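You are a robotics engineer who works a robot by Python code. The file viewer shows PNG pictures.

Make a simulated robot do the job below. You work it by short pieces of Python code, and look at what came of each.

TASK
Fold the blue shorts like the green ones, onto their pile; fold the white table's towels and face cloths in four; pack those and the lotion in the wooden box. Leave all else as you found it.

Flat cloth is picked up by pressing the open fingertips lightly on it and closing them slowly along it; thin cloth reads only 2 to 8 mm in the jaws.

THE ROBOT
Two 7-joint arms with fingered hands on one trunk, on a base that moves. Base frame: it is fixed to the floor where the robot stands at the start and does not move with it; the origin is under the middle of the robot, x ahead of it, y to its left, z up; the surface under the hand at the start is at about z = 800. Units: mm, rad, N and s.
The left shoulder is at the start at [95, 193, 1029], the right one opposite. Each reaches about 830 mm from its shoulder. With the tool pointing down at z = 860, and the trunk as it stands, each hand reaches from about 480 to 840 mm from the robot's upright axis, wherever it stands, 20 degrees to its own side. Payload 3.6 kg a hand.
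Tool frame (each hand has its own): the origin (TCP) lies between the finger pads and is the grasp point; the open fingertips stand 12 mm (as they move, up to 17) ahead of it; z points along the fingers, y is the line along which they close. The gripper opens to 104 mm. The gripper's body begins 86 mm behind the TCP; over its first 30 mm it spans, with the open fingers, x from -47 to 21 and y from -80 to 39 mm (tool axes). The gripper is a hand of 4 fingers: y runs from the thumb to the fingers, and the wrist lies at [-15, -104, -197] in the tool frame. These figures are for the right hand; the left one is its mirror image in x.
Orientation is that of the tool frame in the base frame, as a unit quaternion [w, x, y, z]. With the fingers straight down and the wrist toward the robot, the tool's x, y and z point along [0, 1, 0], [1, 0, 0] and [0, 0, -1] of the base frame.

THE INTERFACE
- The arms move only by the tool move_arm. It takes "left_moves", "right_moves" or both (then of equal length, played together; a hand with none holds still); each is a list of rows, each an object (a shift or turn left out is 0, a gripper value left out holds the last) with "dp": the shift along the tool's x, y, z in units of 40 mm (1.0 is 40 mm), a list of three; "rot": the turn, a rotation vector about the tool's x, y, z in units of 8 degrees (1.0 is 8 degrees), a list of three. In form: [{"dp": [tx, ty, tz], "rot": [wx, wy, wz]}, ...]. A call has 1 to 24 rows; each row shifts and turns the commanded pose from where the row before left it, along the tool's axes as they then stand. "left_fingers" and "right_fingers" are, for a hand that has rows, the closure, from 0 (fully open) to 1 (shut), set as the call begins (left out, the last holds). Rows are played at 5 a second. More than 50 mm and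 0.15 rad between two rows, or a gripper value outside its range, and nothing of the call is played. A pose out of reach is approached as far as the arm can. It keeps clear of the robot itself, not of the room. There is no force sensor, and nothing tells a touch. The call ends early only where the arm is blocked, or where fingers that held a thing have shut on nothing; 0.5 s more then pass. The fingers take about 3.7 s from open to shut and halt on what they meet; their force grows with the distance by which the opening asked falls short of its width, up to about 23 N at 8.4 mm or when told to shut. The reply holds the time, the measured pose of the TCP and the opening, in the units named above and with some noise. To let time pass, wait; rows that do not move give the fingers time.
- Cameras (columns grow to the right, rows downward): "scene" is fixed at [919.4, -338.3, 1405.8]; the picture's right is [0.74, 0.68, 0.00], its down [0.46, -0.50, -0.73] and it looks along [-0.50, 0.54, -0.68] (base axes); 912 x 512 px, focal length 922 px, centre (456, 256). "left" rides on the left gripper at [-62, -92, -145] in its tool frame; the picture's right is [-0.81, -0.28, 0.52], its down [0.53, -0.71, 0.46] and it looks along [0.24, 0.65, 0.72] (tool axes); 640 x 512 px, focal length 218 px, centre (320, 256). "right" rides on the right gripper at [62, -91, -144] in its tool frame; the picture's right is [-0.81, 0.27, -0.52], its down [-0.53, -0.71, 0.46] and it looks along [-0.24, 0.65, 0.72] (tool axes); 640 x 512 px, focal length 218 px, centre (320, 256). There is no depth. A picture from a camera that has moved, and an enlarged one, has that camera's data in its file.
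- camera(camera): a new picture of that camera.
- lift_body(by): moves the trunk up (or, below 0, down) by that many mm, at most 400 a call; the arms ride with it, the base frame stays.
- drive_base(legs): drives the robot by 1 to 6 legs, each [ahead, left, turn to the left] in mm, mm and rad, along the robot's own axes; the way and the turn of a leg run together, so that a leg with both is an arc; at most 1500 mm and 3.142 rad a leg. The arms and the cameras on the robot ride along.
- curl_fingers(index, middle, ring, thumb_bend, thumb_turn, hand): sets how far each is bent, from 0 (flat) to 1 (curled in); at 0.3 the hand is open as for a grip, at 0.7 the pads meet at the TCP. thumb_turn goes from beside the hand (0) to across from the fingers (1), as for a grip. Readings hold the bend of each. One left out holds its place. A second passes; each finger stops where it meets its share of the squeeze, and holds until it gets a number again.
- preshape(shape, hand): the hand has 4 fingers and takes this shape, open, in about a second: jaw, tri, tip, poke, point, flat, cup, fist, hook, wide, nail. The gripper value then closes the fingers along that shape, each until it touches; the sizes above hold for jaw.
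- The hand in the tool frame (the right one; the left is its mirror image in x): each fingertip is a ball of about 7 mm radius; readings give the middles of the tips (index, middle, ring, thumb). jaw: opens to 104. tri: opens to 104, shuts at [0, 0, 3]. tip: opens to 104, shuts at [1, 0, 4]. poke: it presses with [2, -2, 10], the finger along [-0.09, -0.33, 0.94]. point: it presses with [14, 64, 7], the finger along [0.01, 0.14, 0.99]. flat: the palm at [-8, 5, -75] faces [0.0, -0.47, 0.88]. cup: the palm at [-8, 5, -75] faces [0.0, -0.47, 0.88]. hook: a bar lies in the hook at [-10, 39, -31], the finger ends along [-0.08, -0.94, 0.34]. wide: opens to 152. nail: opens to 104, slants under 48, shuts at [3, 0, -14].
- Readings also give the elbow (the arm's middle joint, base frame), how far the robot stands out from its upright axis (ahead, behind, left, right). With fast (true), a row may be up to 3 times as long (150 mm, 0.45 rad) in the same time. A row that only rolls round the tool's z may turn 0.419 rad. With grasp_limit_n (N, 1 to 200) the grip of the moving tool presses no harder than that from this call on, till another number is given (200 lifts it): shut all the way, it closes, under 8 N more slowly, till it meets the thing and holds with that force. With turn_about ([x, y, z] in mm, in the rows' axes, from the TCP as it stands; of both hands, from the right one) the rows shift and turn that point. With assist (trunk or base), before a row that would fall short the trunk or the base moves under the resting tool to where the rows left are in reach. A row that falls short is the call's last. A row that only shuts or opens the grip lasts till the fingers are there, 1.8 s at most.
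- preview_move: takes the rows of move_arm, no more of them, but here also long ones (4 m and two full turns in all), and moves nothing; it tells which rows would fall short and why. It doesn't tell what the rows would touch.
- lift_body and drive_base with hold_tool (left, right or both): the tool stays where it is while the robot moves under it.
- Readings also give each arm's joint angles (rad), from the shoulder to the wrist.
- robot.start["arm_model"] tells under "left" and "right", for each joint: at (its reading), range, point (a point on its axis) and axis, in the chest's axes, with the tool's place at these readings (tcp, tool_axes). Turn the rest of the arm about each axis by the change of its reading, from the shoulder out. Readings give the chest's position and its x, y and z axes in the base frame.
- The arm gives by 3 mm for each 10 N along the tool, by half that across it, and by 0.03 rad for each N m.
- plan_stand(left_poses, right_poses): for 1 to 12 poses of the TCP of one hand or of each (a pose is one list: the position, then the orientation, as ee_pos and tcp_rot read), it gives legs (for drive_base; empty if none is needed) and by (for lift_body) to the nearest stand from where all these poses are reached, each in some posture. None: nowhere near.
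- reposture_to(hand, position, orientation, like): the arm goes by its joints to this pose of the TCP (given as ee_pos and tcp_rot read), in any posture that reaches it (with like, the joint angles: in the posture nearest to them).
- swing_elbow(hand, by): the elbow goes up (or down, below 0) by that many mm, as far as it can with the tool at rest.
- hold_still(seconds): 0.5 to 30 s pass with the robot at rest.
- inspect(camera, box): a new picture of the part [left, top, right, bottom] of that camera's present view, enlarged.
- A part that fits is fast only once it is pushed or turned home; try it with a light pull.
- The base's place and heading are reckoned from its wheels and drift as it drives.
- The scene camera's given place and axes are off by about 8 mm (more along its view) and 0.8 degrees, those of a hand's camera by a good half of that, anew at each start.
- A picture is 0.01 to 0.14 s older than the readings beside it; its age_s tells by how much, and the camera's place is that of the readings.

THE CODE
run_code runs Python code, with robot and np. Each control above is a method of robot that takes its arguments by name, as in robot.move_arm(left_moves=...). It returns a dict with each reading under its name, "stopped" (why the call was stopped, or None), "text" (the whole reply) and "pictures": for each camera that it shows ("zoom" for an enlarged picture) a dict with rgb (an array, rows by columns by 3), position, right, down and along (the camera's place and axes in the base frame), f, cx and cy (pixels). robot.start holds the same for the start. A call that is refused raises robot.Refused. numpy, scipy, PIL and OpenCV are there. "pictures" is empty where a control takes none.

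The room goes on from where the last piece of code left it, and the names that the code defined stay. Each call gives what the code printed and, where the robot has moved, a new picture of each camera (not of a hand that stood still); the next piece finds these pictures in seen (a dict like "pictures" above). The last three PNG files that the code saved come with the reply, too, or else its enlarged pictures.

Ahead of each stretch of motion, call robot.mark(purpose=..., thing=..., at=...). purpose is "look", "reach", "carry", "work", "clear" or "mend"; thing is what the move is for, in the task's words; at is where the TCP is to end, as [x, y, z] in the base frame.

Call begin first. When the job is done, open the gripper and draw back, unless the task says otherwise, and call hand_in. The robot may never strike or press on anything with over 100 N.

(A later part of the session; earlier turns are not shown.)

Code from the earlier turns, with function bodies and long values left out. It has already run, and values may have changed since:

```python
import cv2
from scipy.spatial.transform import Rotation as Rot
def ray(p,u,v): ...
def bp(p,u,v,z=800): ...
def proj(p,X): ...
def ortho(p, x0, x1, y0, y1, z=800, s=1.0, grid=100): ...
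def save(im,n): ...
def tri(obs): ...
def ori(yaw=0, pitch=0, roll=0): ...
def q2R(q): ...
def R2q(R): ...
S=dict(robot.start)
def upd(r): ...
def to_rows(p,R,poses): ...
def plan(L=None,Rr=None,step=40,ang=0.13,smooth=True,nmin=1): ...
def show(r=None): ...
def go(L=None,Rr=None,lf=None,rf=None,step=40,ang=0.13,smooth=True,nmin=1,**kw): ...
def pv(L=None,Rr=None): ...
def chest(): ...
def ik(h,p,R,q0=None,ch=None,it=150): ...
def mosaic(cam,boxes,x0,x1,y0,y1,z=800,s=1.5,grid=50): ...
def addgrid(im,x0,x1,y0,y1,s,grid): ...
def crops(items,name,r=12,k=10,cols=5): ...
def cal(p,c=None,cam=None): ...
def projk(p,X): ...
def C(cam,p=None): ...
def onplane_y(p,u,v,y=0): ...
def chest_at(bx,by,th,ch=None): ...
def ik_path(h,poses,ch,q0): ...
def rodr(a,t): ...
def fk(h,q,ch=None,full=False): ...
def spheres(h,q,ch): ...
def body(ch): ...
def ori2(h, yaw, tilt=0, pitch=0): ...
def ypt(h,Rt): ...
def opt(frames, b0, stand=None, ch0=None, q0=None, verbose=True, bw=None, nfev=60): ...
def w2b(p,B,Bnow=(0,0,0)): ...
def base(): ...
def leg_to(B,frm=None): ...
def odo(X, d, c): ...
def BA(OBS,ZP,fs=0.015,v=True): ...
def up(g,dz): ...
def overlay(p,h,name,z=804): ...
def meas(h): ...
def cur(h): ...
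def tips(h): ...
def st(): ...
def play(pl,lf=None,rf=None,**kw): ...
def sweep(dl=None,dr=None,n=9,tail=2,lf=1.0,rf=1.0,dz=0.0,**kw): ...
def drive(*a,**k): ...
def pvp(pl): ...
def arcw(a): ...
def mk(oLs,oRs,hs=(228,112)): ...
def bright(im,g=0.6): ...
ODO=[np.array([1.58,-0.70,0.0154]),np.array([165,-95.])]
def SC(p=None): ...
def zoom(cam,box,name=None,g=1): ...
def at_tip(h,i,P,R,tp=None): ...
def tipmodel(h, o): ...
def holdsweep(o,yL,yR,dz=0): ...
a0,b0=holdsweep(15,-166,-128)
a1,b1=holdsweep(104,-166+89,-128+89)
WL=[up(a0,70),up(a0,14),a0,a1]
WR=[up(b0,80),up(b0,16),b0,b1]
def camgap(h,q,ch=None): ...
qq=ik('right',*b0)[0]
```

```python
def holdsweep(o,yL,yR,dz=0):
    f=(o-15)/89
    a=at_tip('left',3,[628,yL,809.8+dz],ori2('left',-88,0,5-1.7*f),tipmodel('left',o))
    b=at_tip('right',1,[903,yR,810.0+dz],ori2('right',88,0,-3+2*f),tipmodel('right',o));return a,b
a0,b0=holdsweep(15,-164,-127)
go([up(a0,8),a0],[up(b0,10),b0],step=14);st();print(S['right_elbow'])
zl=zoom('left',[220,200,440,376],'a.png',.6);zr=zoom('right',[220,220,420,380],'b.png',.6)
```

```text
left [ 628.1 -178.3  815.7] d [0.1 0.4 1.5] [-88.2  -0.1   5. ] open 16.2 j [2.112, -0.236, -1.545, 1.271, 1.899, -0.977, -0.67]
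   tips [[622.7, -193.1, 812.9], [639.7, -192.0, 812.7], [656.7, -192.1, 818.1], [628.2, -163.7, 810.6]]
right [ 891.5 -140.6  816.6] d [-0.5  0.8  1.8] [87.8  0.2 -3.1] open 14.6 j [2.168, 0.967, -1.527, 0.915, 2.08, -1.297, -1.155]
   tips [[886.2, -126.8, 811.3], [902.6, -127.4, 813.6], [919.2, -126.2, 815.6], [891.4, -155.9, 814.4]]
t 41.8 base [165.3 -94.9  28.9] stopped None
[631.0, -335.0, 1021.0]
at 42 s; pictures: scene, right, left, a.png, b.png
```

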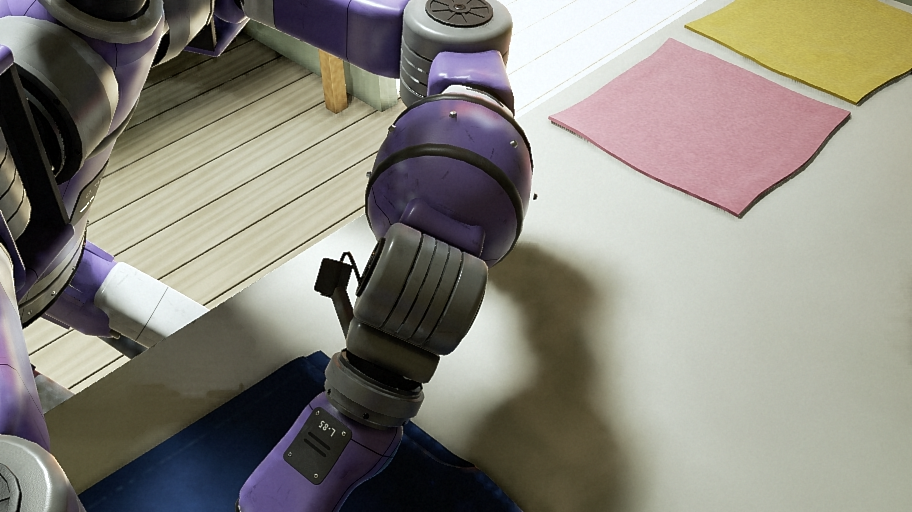

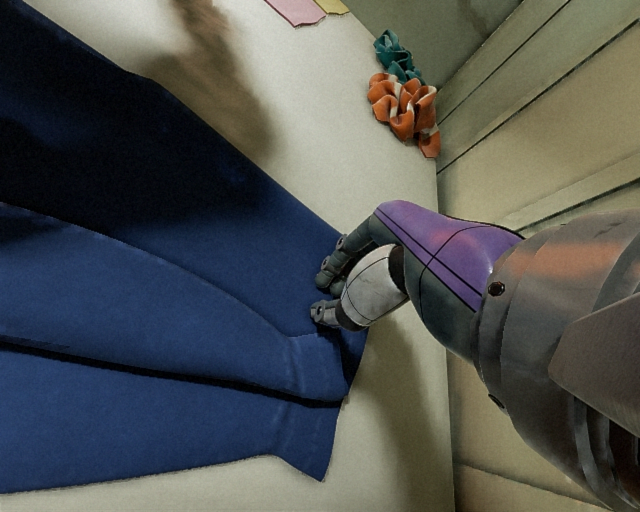

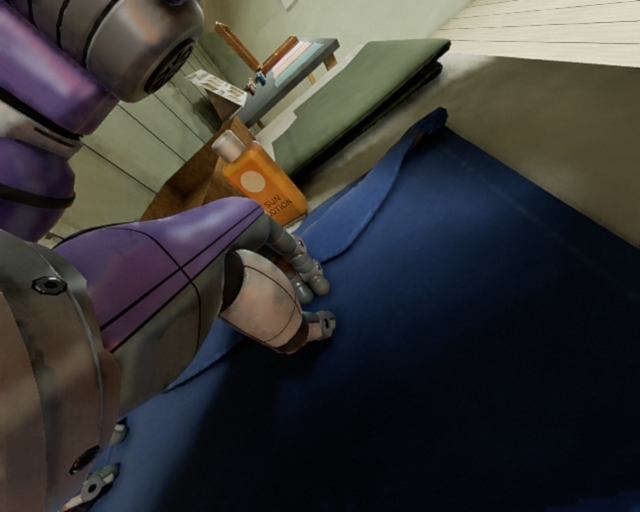

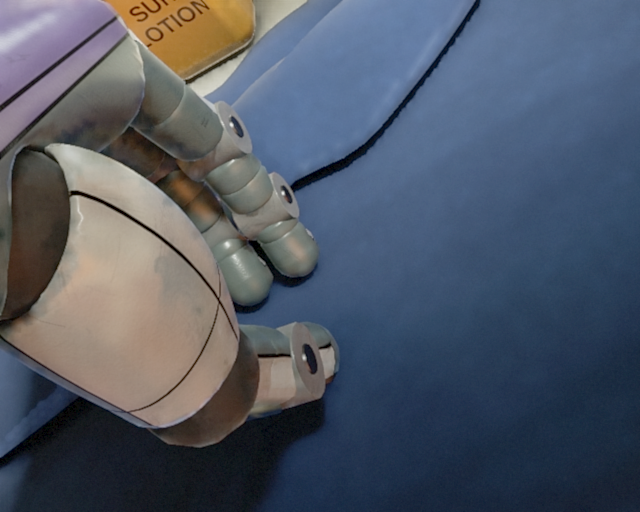

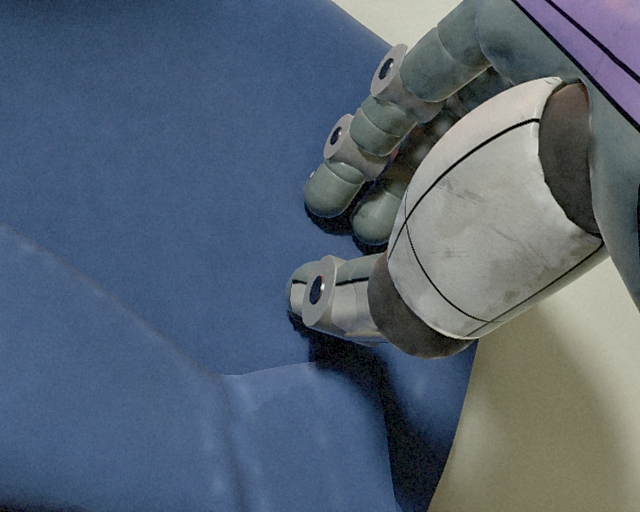

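```python
pl={'left':[],'right':[]}
for i in range(16):
    d=89*(i+1)/16;a,b=holdsweep(15+d,-164+d,-127+d,0.3);pl['left'].append(a);pl['right'].append(b)
robot.mark(purpose='mend',thing='sweep open the curled edge of the blue shorts',at=[float(x) for x in pl['left'][-1][0]])
play(pl,0.0,0.0);st()
zl=zoom('left',[200,120,500,400],'a.png',.6);zr=zoom('right',[100,200,460,500],'b.png',.6)
```

```text
left [ 629.9 -134.   815.5] d [0.3 0.3 0.5] [-88.   -0.1   3.1] open 102.2 j [2.128, -0.134, -1.546, 1.33, 1.916, -1.016, -0.702]
   tips [[626.0, -192.6, 815.7], [642.9, -192.5, 814.9], [660.7, -192.3, 818.8], [628.3, -73.8, 810.8]]
right [890.2 -96.6 816.8] d [-0.2  0.4  1.2] [88.   0.4 -0.9] open 97.4 j [2.164, 0.908, -1.536, 0.927, 2.101, -1.234, -1.112]
   tips [[886.3, -39.9, 812.5], [903.2, -37.1, 811.9], [920.1, -37.4, 815.8], [888.0, -157.1, 817.3]]
t 45.6 base [165.3 -95.   28.9] stopped None
at 47 s; pictures: scene, right, left, a.png, b.png
```

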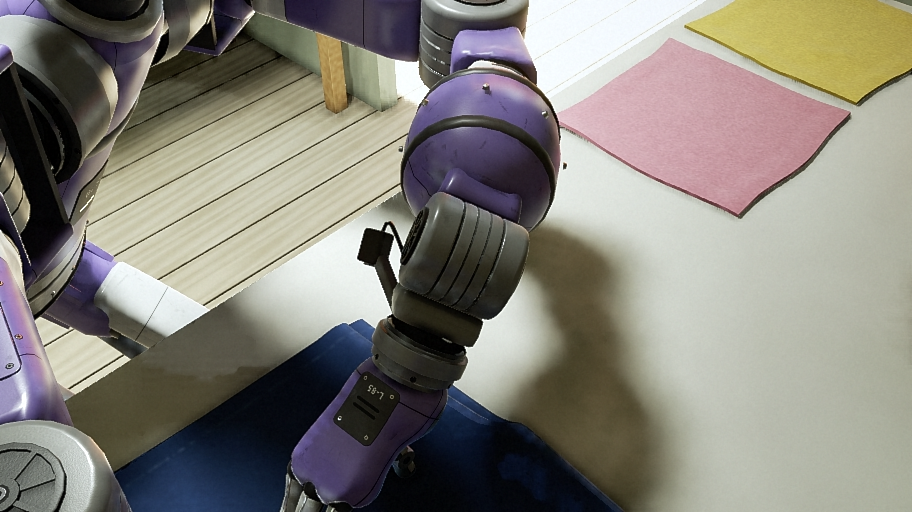

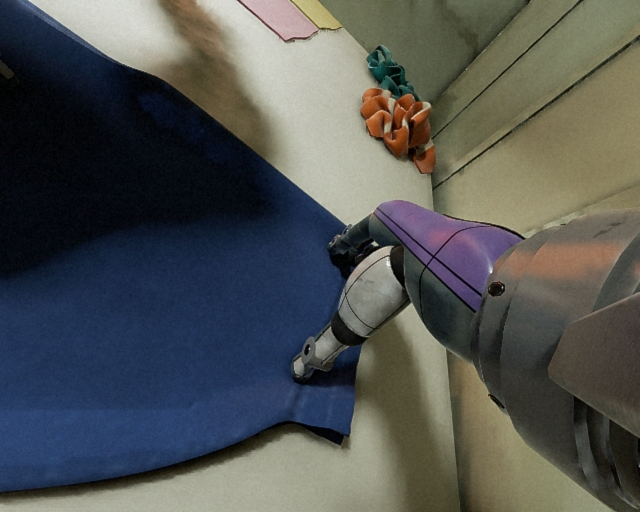

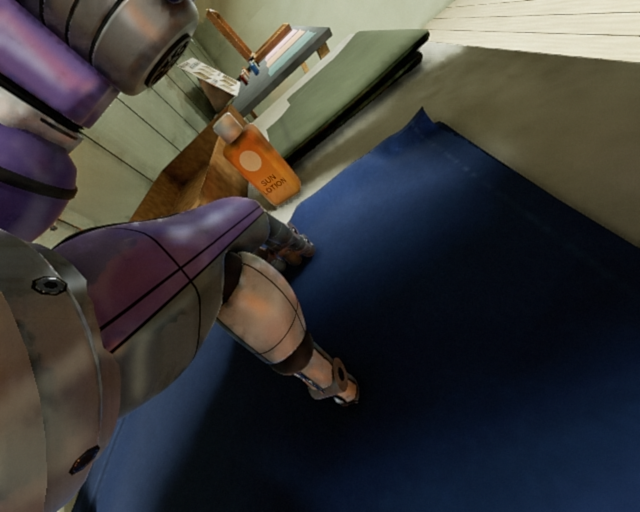

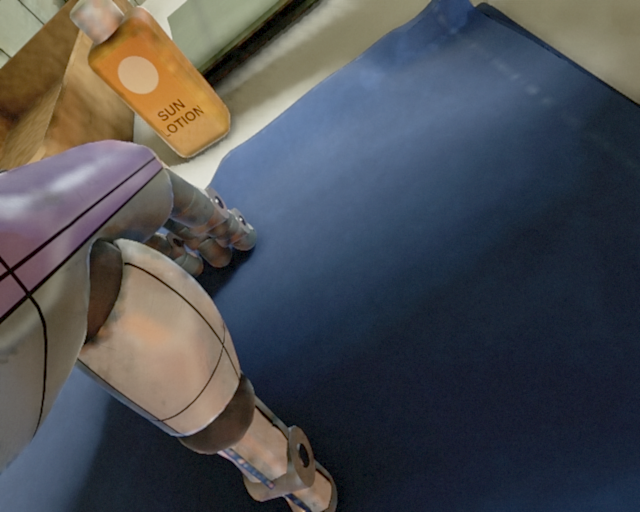

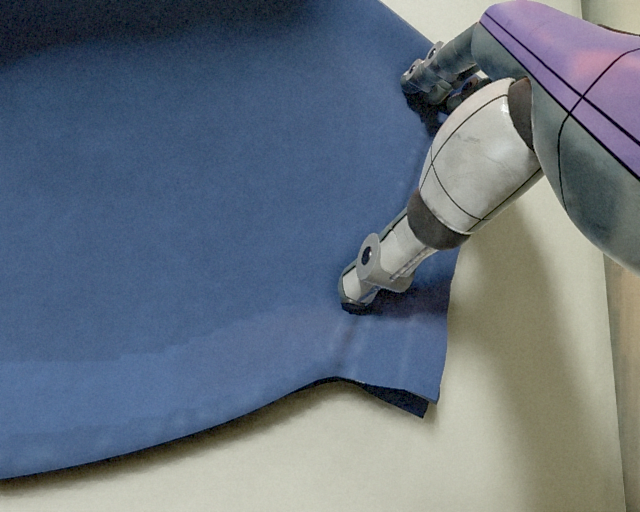

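```python
B2=(20,-110,-3)
def to_now(g,B):
    b=base();return (w2b(g[0],B,b),Rot.from_euler('z',b[2]-B[2],degrees=True)*g[1])
preL=([640,-10,990],ori2('left',-3));preR=([630,-230,990],ori2('right',-3))
a,b=to_now(preL,B2),to_now(preR,B2);print(a[0],b[0])
WL=[up(cur('left'),35),([640,-60,920],ori2('left',-65)),a];WR=[up(cur('right'),35),([870,-70,920],ori2('right',75)),b]
pl=plan(WL,WR,step=45,ang=0.145)
if pvp(pl):
    robot.mark(purpose='reach',thing='blue shorts, cross-fold line',at=preL[0]);play(pl,0.3,0.3);print(S['right_elbow'],S['left_elbow'])
    if S['right_elbow'][2]>1000 and not S['stopped']: drive(B2)
    st()
```

```text
[638.98364998 317.33942298 990.        ] [746.67350531 125.23816047 990.        ]
15 rows; every row is in reach
[630.0, -221.0, 1145.0] [274.0, 382.0, 1140.0]
left [643.  -18.7 990. ] d [0. 0. 0.] [-3.5 -0.1 -0.2] open 73.4 j [2.656, 0.681, -1.702, 1.641, 1.401, -1.33, 0.99]
   tips [[685.1, -27.6, 985.9], [686.4, -10.2, 985.7], [688.0, 6.8, 989.9], [598.7, -15.8, 986.8]]
right [ 630.4 -237.6  989. ] d [0. 0. 0.] [-3.6  0.2  0. ] open 75.0 j [2.637, 0.559, -1.679, 1.607, 1.375, -1.361, 1.08]
   tips [[673.4, -233.7, 985.2], [673.1, -250.6, 985.3], [672.2, -268.1, 989.3], [585.2, -234.7, 986.3]]
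t 54.3 base [  16.5 -114.2   -3.7] stopped None
at 54 s; pictures: scene, right, left
```

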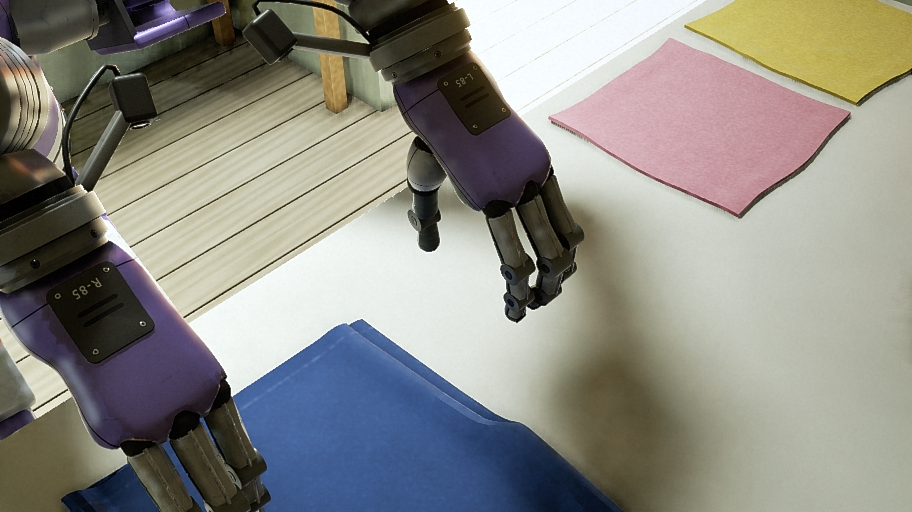

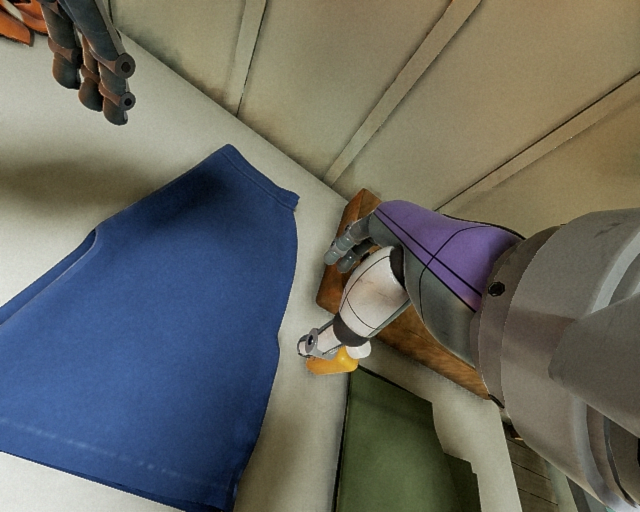

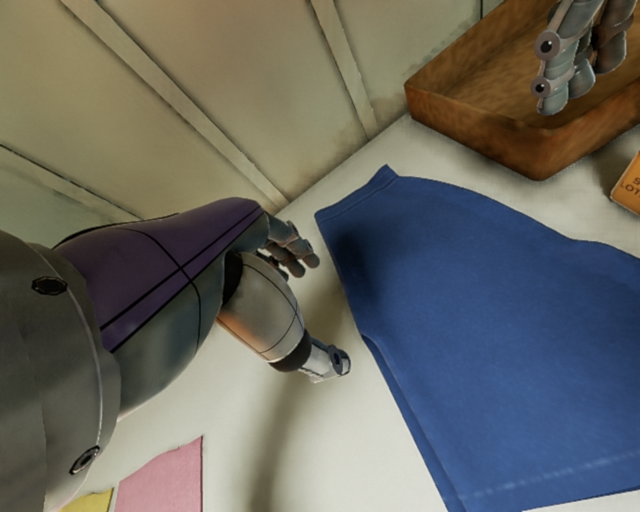

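```python
def reanchor(pairs):
    # pairs: (true world xy, xy now seen by a hand camera)
    A=np.array([p[0][:2] for p in pairs],float);B=np.array([p[1][:2] for p in pairs],float);c=A.mean(0)
    a=A-c;b=B-B.mean(0);th=np.arctan2((a[:,0]*b[:,1]-a[:,1]*b[:,0]).sum(),(a*b).sum()) if len(A)>1 else 0
    ODO[0]=np.r_[B.mean(0)-c,th];ODO[1]=c;print('odo',ODO[0].round(4),[ (odo(np.r_[x,0],*ODO)[:2]-y).round(1) for x,y in zip(A,B)])
def W(p): return odo(np.array(p,float) if len(p)==3 else np.r_[p,800.],*ODO)
L_,R_=C('left'),C('right')
reanchor([((664.7,367.4),bp(L_,202,436,806)),((1022.5,-322.6),bp(R_,363,189,883)),((635.3,-592.4),bp(R_,432,402,820)),((562.4,-687.8),bp(R_,470,461,819))])
save(np.hstack([bright(ortho(p,420,1000,-330,80,z=807,s=1.2,grid=50),.7) for p in(L_,R_,SC())]),'a.png')
```

```text
odo [-0.7371 -4.686   0.0017] [array([-2.6,  0.9]), array([ 5.4, -2. ]), array([0.2, 1.4]), array([-3. , -0.3])]
at 54 s; pictures: a.png
```

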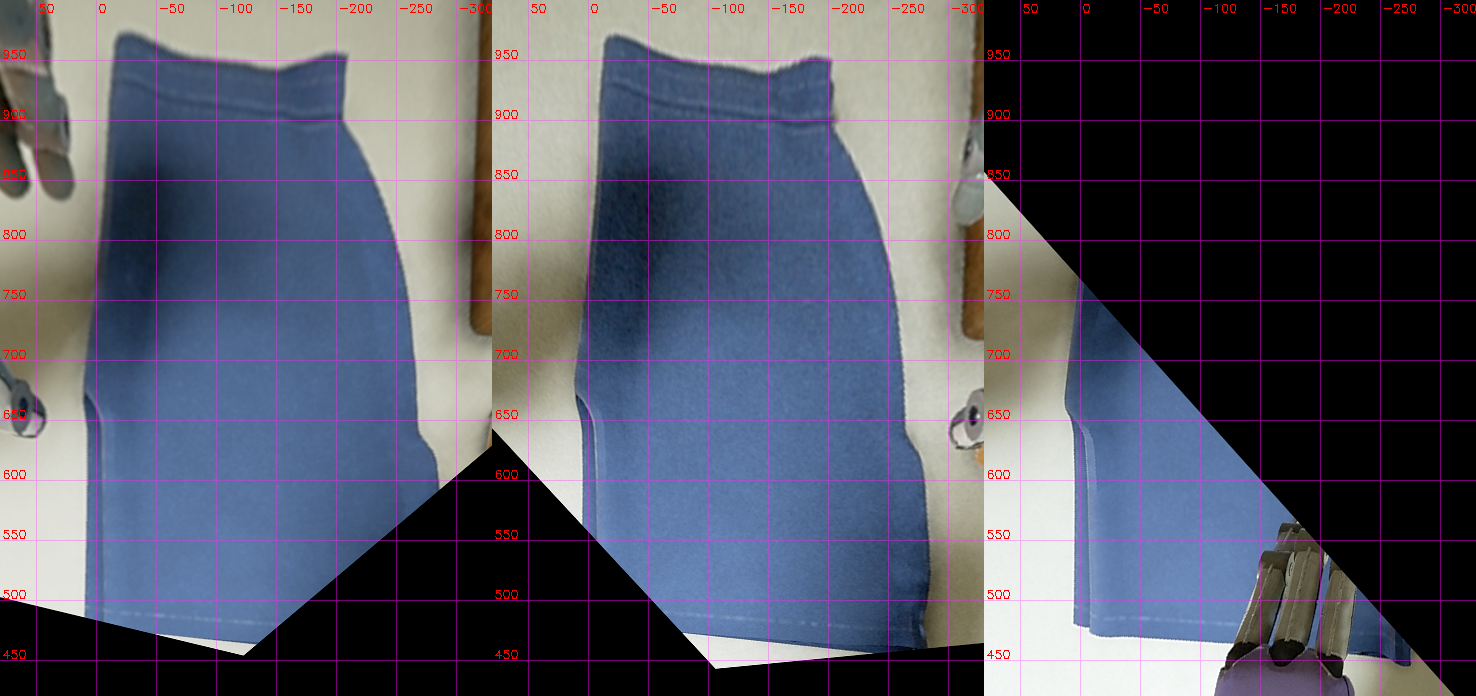

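```python
gL=([676,-43,813],ori2('left',-5.5));gR=([659,-221,813],ori2('right',-5.5))
pl=plan([up(gL,50),up(gL,8),gL],[up(gR,50),up(gR,8),gR],step=28)
if pvp(pl):
    robot.mark(purpose='reach',thing='blue shorts, cross-fold line',at=gL[0])
    go([up(gL,50),up(gL,10)],[up(gR,50),up(gR,10)],step=36);go([gL],[gR],step=6);st();print(S['right_elbow'])
    if not S['stopped']:
        sweep(0,0,n=14,tail=1);st()
        zl=zoom('left',[220,200,460,392],'a.png',.6);zr=zoom('right',[180,200,420,392],'b.png',.6)
```

```text
7 rows; every row is in reach
left [675.7 -43.5 815. ] d [-0.3 -0.5  2. ] [-5.7  0.   0.3] open 73.4 j [2.351, 0.604, -1.845, 1.595, 1.093, -1.035, 1.145]
   tips [[717.5, -54.0, 811.3], [719.4, -36.7, 811.1], [721.7, -19.7, 815.4], [631.0, -39.6, 811.5]]
right [ 658.3 -221.5  814.8] d [-0.7 -0.5  1.8] [-5.6 -0.   0.2] open 75.0 j [2.344, 0.485, -1.831, 1.581, 1.059, -1.138, 1.311]
   tips [[701.5, -219.1, 811.1], [702.2, -237.1, 810.5], [699.0, -253.4, 815.1], [613.2, -217.0, 812.0]]
t 56.5 base [  16.1 -114.2   -3.7] stopped None
[378.0, -451.0, 1064.0]
left [675.4 -44.7 816.1] d [-0.6 -1.7  3.1] [-5.8 -0.1  0.3] open 0.0 j [2.353, 0.602, -1.843, 1.595, 1.096, -1.035, 1.143]
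   tips [[676.4, -51.5, 812.4], [679.5, -31.8, 812.8], [678.2, -17.2, 815.4], [659.8, -43.5, 811.5]]
right [ 658.1 -221.2  814.8] d [-0.9 -0.2  1.8] [-5.5 -0.   0.2] open 72.2 j [2.344, 0.485, -1.831, 1.583, 1.058, -1.138, 1.311]
   tips [[700.9, -219.7, 812.0], [699.6, -236.4, 811.3], [698.8, -253.1, 815.1], [614.5, -216.5, 811.8]]
t 64.9 base [  16.1 -114.2   -3.7] stopped None
at 65 s; pictures: scene, right, left, a.png, b.png
```

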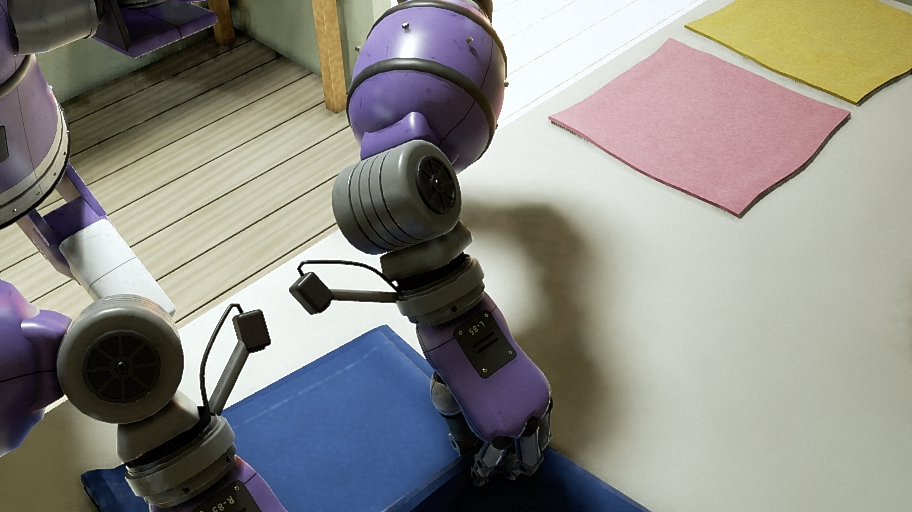

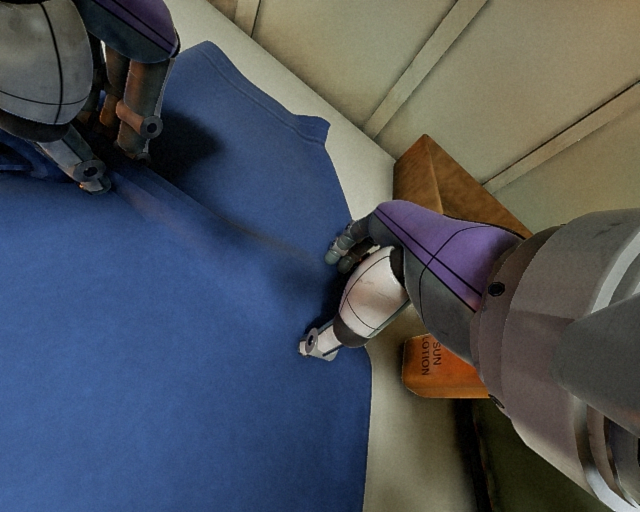

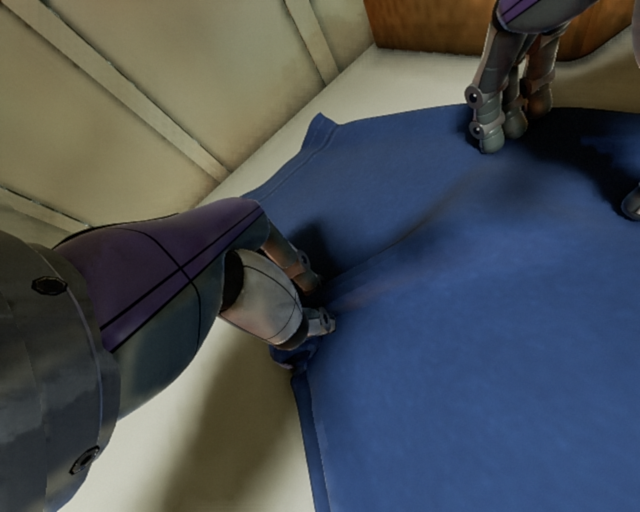

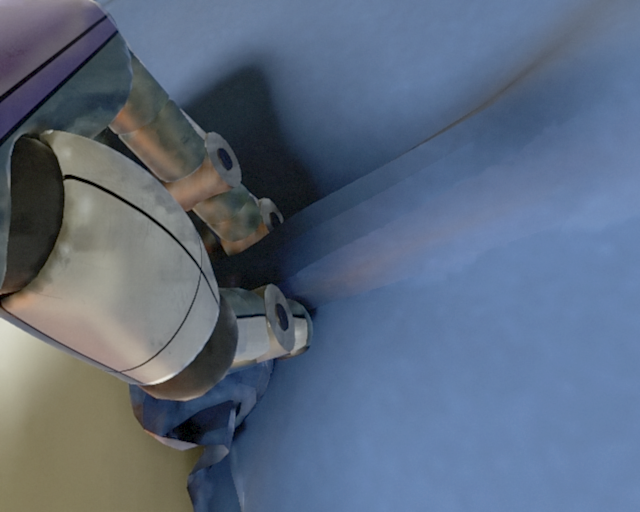

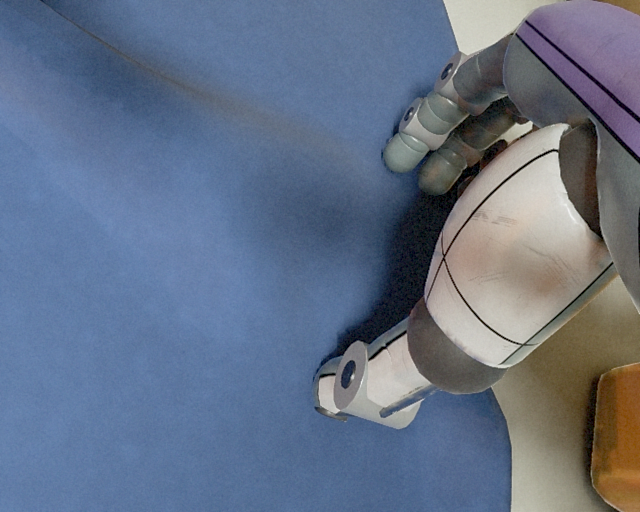

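```python
print(S['right_bend'],S['left_bend'])
p,R=cur('right')
r=play({'right':[(p+[0,0,1.3],R)]+[(p+[0,0,1.3-0.05*i],R) for i in range(1,14)]},None,1.0);st();print(r['text'][:300])
zr=zoom('right',[180,200,420,392],'b.png',.6)
```

```text
[0.43, 0.42, 0.42, 0.41, 0.99] [0.7, 0.71, 0.72, 0.66, 1.0]
left [675.4 -44.7 816.1] d [-0.6 -1.7  3.1] [-5.8 -0.1  0.3] open 0.0 j [2.353, 0.602, -1.843, 1.597, 1.096, -1.035, 1.143]
   tips [[676.4, -51.5, 812.4], [679.5, -31.8, 812.8], [678.2, -17.2, 815.4], [659.8, -43.5, 811.5]]
right [ 657.7 -221.3  814.9] d [-1.3 -0.3  1.2] [-5.5 -0.   0.2] open 72.5 j [2.344, 0.485, -1.831, 1.585, 1.059, -1.14, 1.312]
   tips [[701.0, -219.6, 810.7], [699.2, -236.5, 811.4], [698.4, -253.2, 815.2], [614.1, -216.6, 811.9]]
t 68.2 base [  16.1 -114.2   -3.7] stopped None
t: 68.2
left_ee_pos: [675.4, -44.7, 816.1]
left_tcp_rot: [0.003, 0.742, 0.67, 0.001]
left_opening: 0.0
left_shape: jaw
left_bend: [0.7, 0.71, 0.72, 0.66, 1.0]
left_fingertips: [[-6.6, 1.7, 3.7], [13.3, 2.7, 3.3], [27.6, 0.0, 0.6], [-0.4, -15.7, 4.5]]
left_joint angles: [2.353, 0.602, -1.843, 1.597,
at 68 s; pictures: scene, b.png
```

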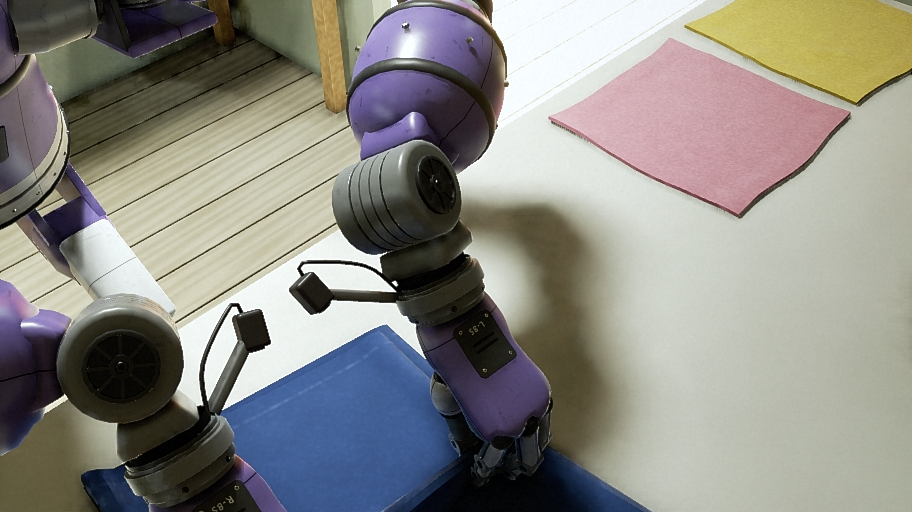

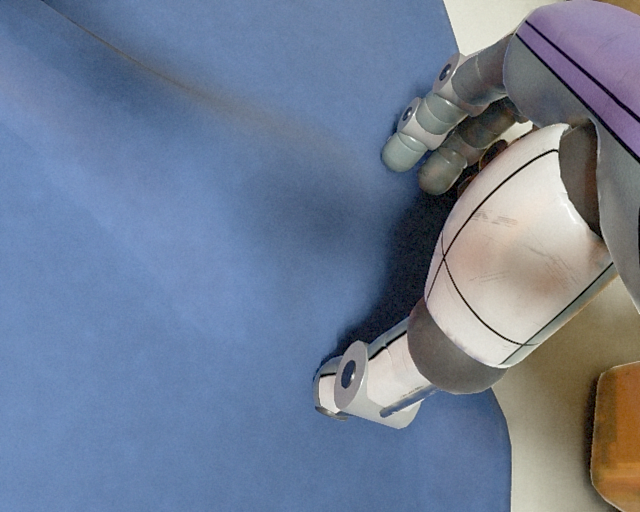

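```python
robot.mark(purpose='mend',thing='blue shorts, right pinch',at=[659,-221,815])
R=cur('right')[1];p=np.array([659,-221,816.5])
play({'right':[(p,R),(p+[0,0,0.1],R)]},None,0.26);st()
zs_=[816,815.3,814.8]+[814.6-0.03*i for i in range(11)]
play({'right':[(np.array([659,-221,z]),R) for z in zs_]},None,1.0);st()
zr=zoom('right',[180,200,420,392],'b.png',.6)
```

```text
left [675.5 -44.6 816.1] d [-0.5 -1.6  3.1] [-5.8 -0.1  0.2] open 0.0 j [2.353, 0.602, -1.843, 1.597, 1.096, -1.037, 1.143]
   tips [[676.5, -51.3, 812.4], [679.6, -31.6, 812.8], [678.3, -17.1, 815.5], [659.9, -43.4, 811.5]]
right [ 659.3 -221.2  816.8] d [ 0.3 -0.2  0.2] [-5.6 -0.   0. ] open 62.7 j [2.346, 0.482, -1.827, 1.576, 1.065, -1.141, 1.304]
   tips [[698.0, -219.0, 813.1], [696.2, -236.2, 812.2], [690.3, -251.8, 816.5], [622.3, -217.3, 814.1]]
t 69.8 base [  16.1 -114.2   -3.7] stopped None
STOPPED stopped in row 8 (right hand): the held thing left the tool; the commanded pose is now the measured one
left [675.3 -44.7 816.9] d [0. 0. 0.] [-5.8  0.   0.2] open 0.0 j [2.354, 0.602, -1.841, 1.597, 1.098, -1.04, 1.141]
   tips [[676.3, -51.4, 813.2], [679.3, -31.7, 813.6], [678.1, -17.2, 816.3], [660.7, -43.4, 813.3]]
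right [ 659.1 -220.9  816.1] d [0. 0. 0.] [-5.5 -0.   0.2] open 0.0 j [2.344, 0.483, -1.826, 1.58, 1.061, -1.141, 1.307]
   tips [[664.7, -214.5, 811.3], [660.2, -232.2, 811.1], [655.7, -249.0, 815.2], [655.1, -220.1, 812.0]]
t 72.3 base [  16.1 -114.2   -3.7] stopped stopped in row 8 (right hand): the held thing left the tool; the commanded pose is now the measured one
at 72 s; pictures: scene, right, b.png
```

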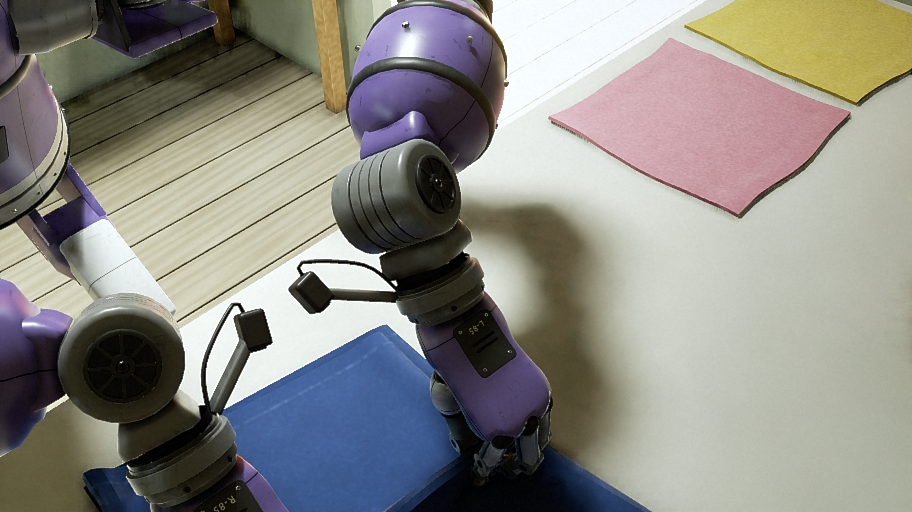

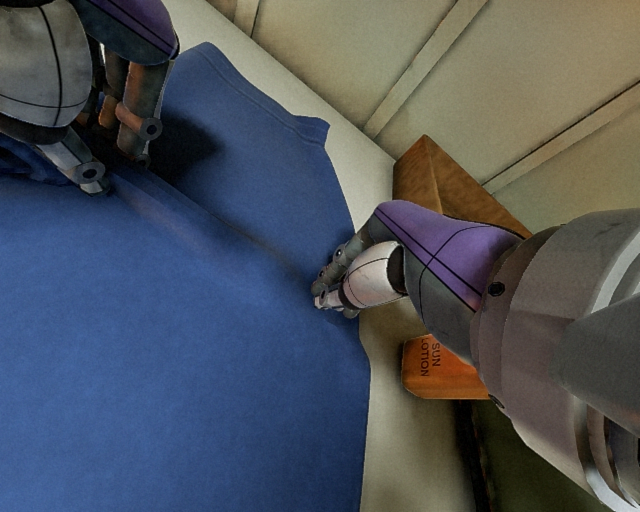

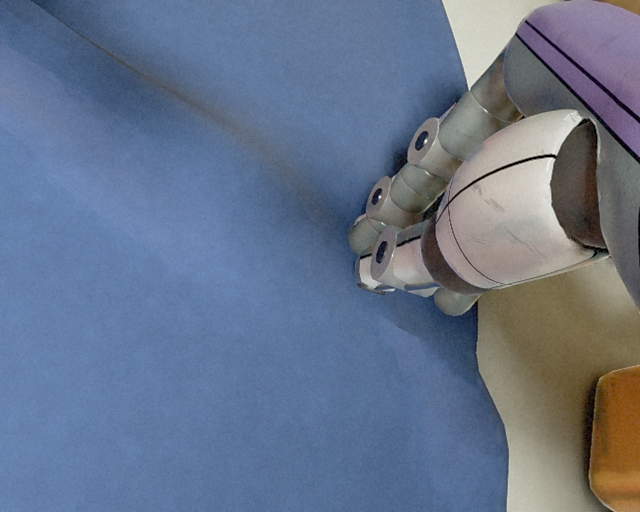

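```python
robot.mark(purpose='mend',thing='blue shorts, right pinch',at=[659,-218,835])
pl_,pr_=cur('left'),cur('right');N=14
pl={'left':[(pl_[0]+[0,0,35*min(1,(i+1)/8)],pl_[1]) for i in range(N)],'right':[(pr_[0]+np.array([0,3,20])*min(1,(i+1)/2)+[0,0,0.2*i],pr_[1]) for i in range(N)]}
play(pl,None,0.3);st()
zr=zoom('right',[0,100,420,436],'a.png',.6);zl=zoom('left',[220,200,460,392],'b.png',.6)
```

```text
left [676.1 -44.8 851.1] d [0. 0. 0.] [-5.7  0.1  0.1] open 0.0 j [2.402, 0.606, -1.801, 1.593, 1.161, -1.094, 1.093]
   tips [[677.1, -51.5, 847.4], [680.1, -31.8, 847.8], [678.8, -17.3, 850.5], [661.5, -43.5, 847.5]]
right [ 658.2 -218.4  837.1] d [0. 0. 0.] [-5.5 -0.   0. ] open 72.5 j [2.372, 0.483, -1.798, 1.583, 1.098, -1.176, 1.283]
   tips [[702.0, -217.1, 833.4], [700.4, -232.9, 833.0], [699.5, -249.8, 836.9], [613.3, -214.3, 834.5]]
t 76.0 base [  16.1 -114.2   -3.7] stopped None
at 76 s; pictures: scene, right, left, a.png, b.png
```

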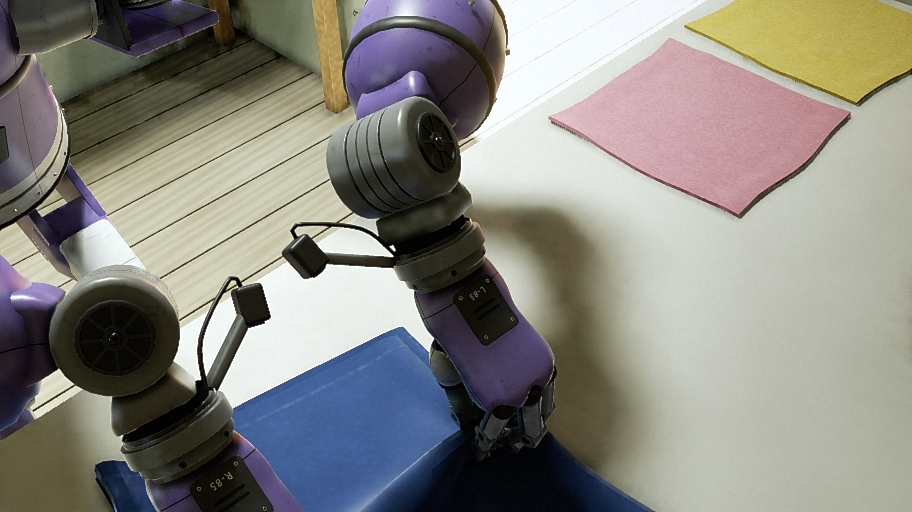

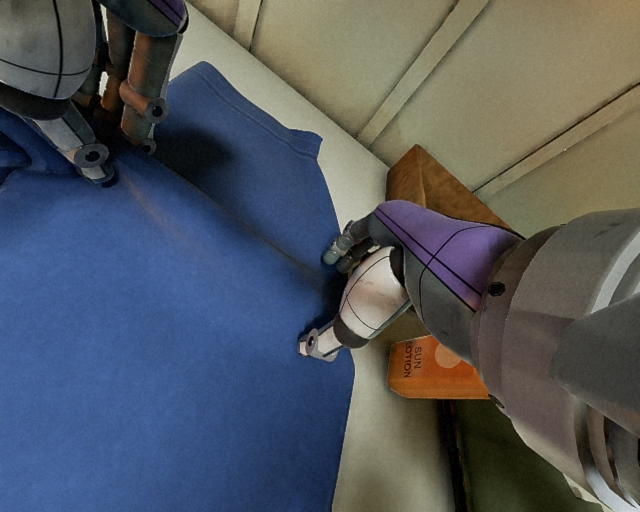

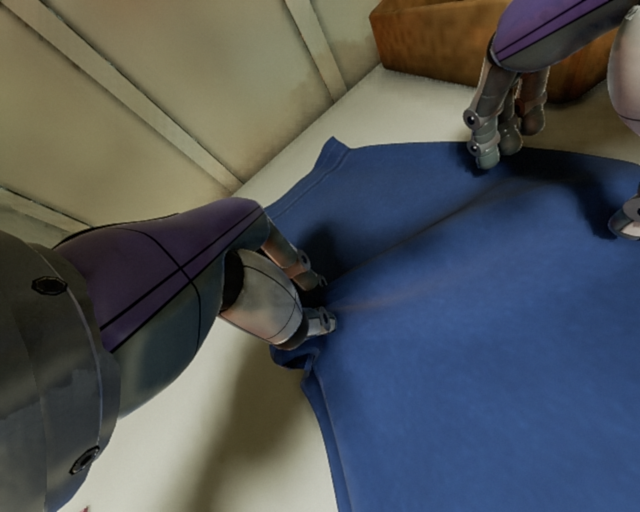

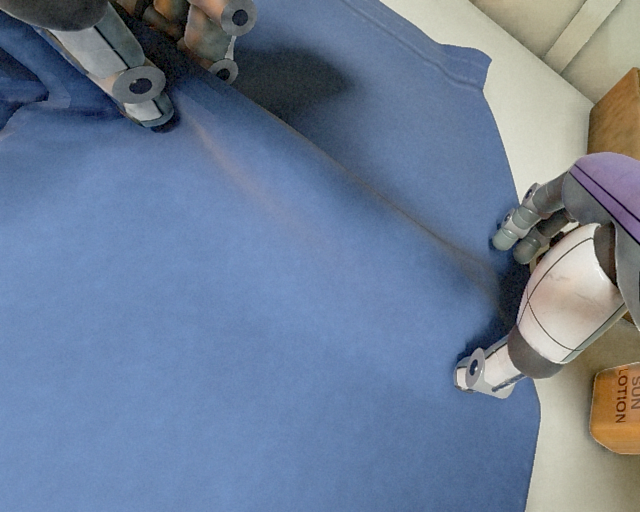

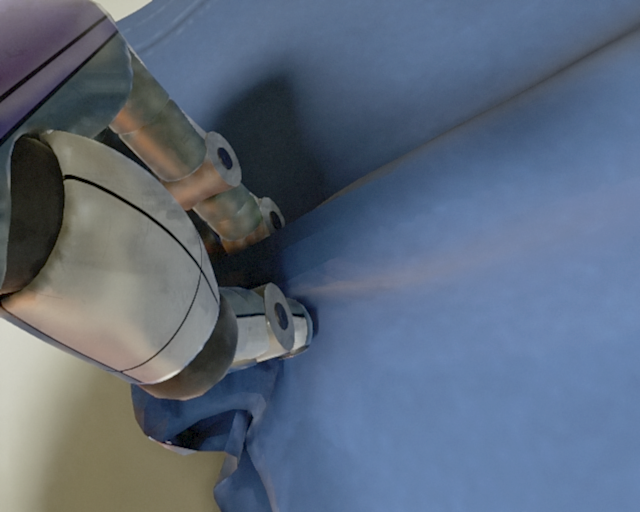

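```python
zr=zoom('right',[200,190,450,420]);zl=zoom('left',[400,60,640,260])
ims=[]
for p in(zr,zl):
    im=bright(ortho(p,540,780,-320,-120,z=812,s=3,grid=20),.6)
    for T in tips('right'):cv2.circle(im,(int((-120-T[1])*3),int((780-T[0])*3)),21,(255,255,0),1)
    ims.append(im)
save(np.hstack(ims),'a.png')
```

```text
at 76 s; pictures: a.png
```

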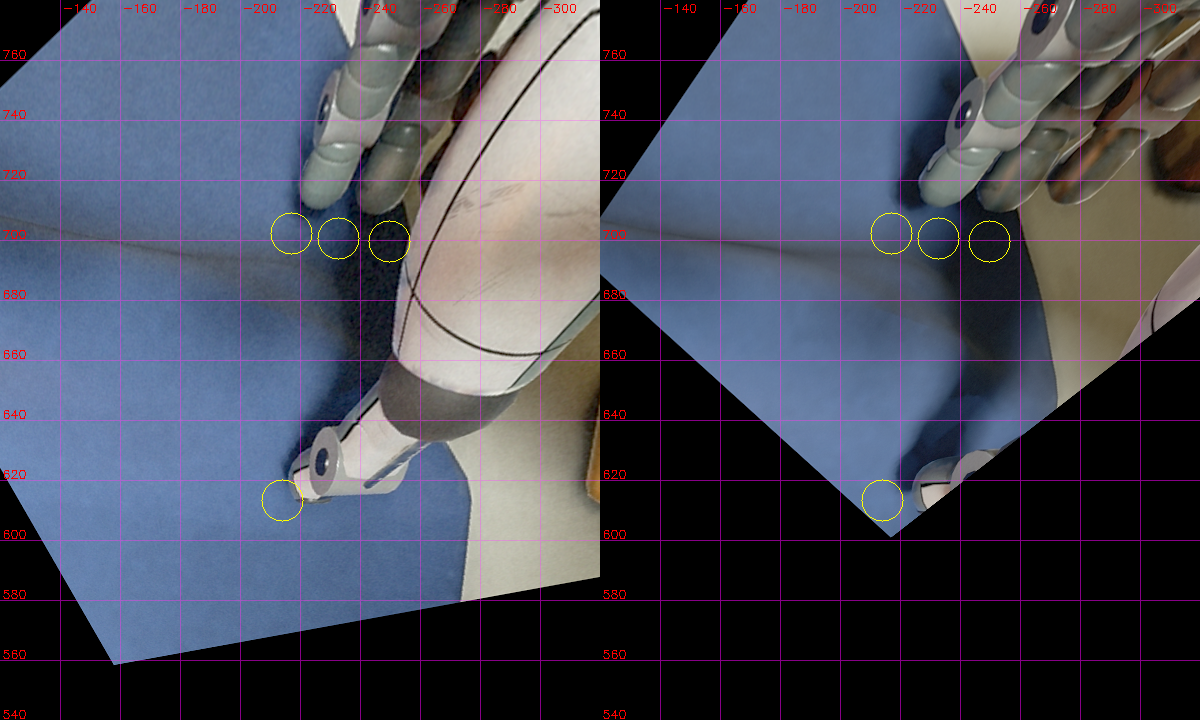

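```python
R=ori2('right',-5.5);p=np.array([659.5,-217,813.7])
go(None,[(p+[0,0,6],R),(p,R)],step=8);st()
play({'right':[(p+[0,0,-0.04*i],R) for i in range(1,15)]},None,1.0);st();print(S['right_fingertips'])
zr=zoom('right',[180,200,420,392],'b.png',.6)
```

```text
left [675.9 -44.8 851.1] d [0. 0. 0.] [-5.7  0.1  0.1] open 0.0 j [2.402, 0.606, -1.801, 1.593, 1.161, -1.094, 1.093]
   tips [[676.9, -51.5, 847.4], [679.9, -31.8, 847.8], [678.6, -17.3, 850.5], [661.3, -43.5, 847.5]]
right [ 659.5 -217.   815.3] d [0.  0.  1.6] [-5.5 -0.   0.2] open 72.2 j [2.33, 0.475, -1.808, 1.574, 1.051, -1.154, 1.306]
   tips [[703.3, -215.7, 811.7], [701.5, -232.7, 811.5], [700.8, -248.4, 815.2], [615.8, -212.5, 812.5]]
t 76.9 base [  16.1 -114.2   -3.7] stopped None
left [675.7 -44.6 851.5] d [0. 0. 0.] [-5.8  0.   0.2] open 0.0 j [2.402, 0.606, -1.801, 1.593, 1.161, -1.094, 1.091]
   tips [[676.7, -51.3, 847.8], [679.7, -31.6, 848.2], [678.5, -17.1, 850.9], [661.1, -43.3, 847.9]]
right [ 659.5 -216.7  817. ] d [0.  0.3 3.9] [-5.5 -0.1  0.1] open 0.0 j [2.332, 0.476, -1.806, 1.574, 1.054, -1.155, 1.304]
   tips [[662.0, -210.6, 813.5], [661.4, -230.2, 812.6], [657.6, -244.7, 816.1], [642.3, -215.2, 814.6]]
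t 82.9 base [  16.1 -114.2   -3.7] stopped None
[[6.3, 1.9, 3.5], [-13.3, 3.2, 4.4], [-28.1, 0.8, 0.9], [-0.2, -17.3, 2.4]]
at 83 s; pictures: scene, right, b.png
```

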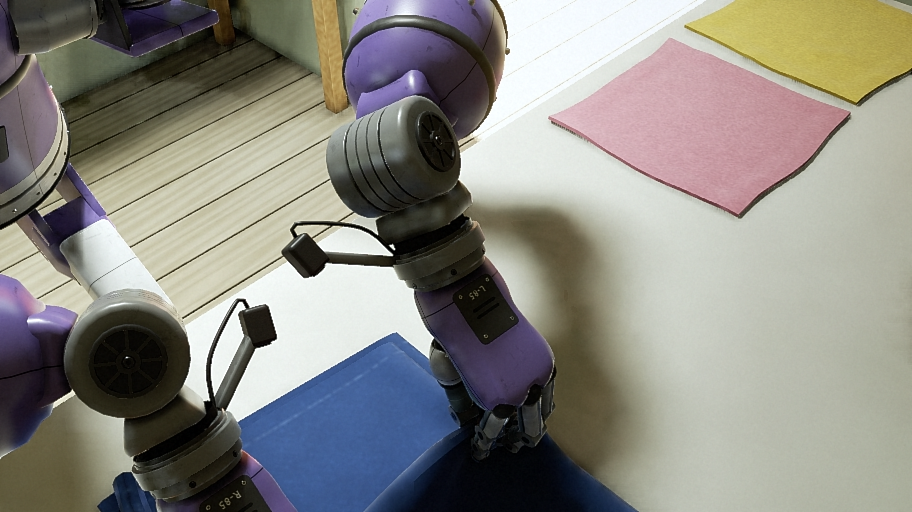

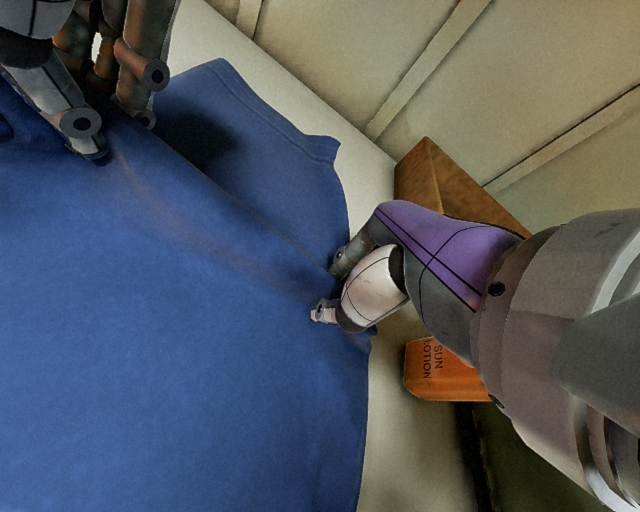

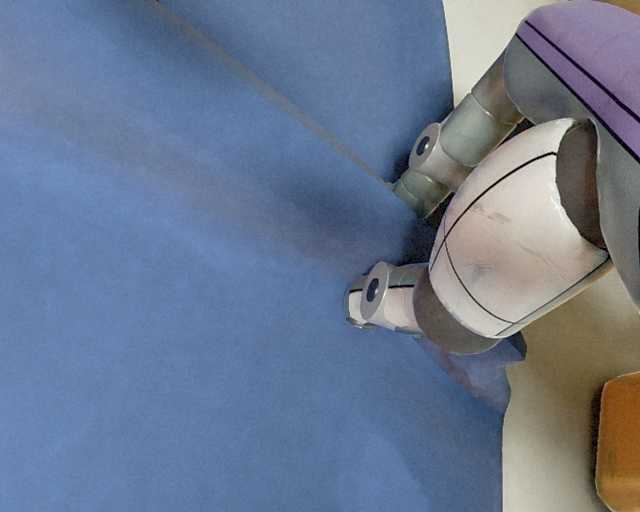

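```python
WL=[([676,-44,880],None),([660,-42,1000],ori2('left',-4,0,5)),([630,-40,1125],ori2('left',-3,0,12))]
WR=[([660,-218,880],None),([648,-217,1000],ori2('right',-4,0,5)),([621,-216,1125],ori2('right',-3,0,12))]
pl=plan(WL,WR,step=25)
if pvp(pl):
    robot.mark(purpose='carry',thing='blue shorts, hanging by the cross fold',at=WL[-1][0]);play(pl);st();print(S['left_fingertips'],S['right_fingertips'])
```

```text
13 rows; every row is in reach
left [ 630.   -39.6 1124.3] d [0. 0. 0.] [-3.1  0.2 11.9] open 0.0 j [2.693, 0.606, -1.381, 1.597, 1.267, -1.56, 0.965]
   tips [[633.7, -47.3, 1121.6], [634.0, -26.5, 1121.7], [631.6, -12.0, 1123.8], [616.4, -39.0, 1117.7]]
right [ 621.2 -216.5 1125.8] d [0. 0. 0.] [-3.2  0.2 11.7] open 0.0 j [2.695, 0.478, -1.379, 1.532, 1.253, -1.578, 1.019]
   tips [[625.0, -210.7, 1122.3], [624.5, -230.0, 1122.2], [620.6, -244.6, 1125.2], [607.4, -216.1, 1119.5]]
t 86.1 base [  16.1 -114.2   -3.7] stopped None
[[-7.5, 3.5, 3.5], [13.3, 2.7, 3.3], [27.6, 0.0, 0.6], [-0.2, -14.7, 3.6]] [[6.0, 2.7, 4.1], [-13.3, 3.2, 4.4], [-28.1, 0.8, 0.9], [-0.4, -14.8, 3.4]]
at 86 s; pictures: scene, right, left
```

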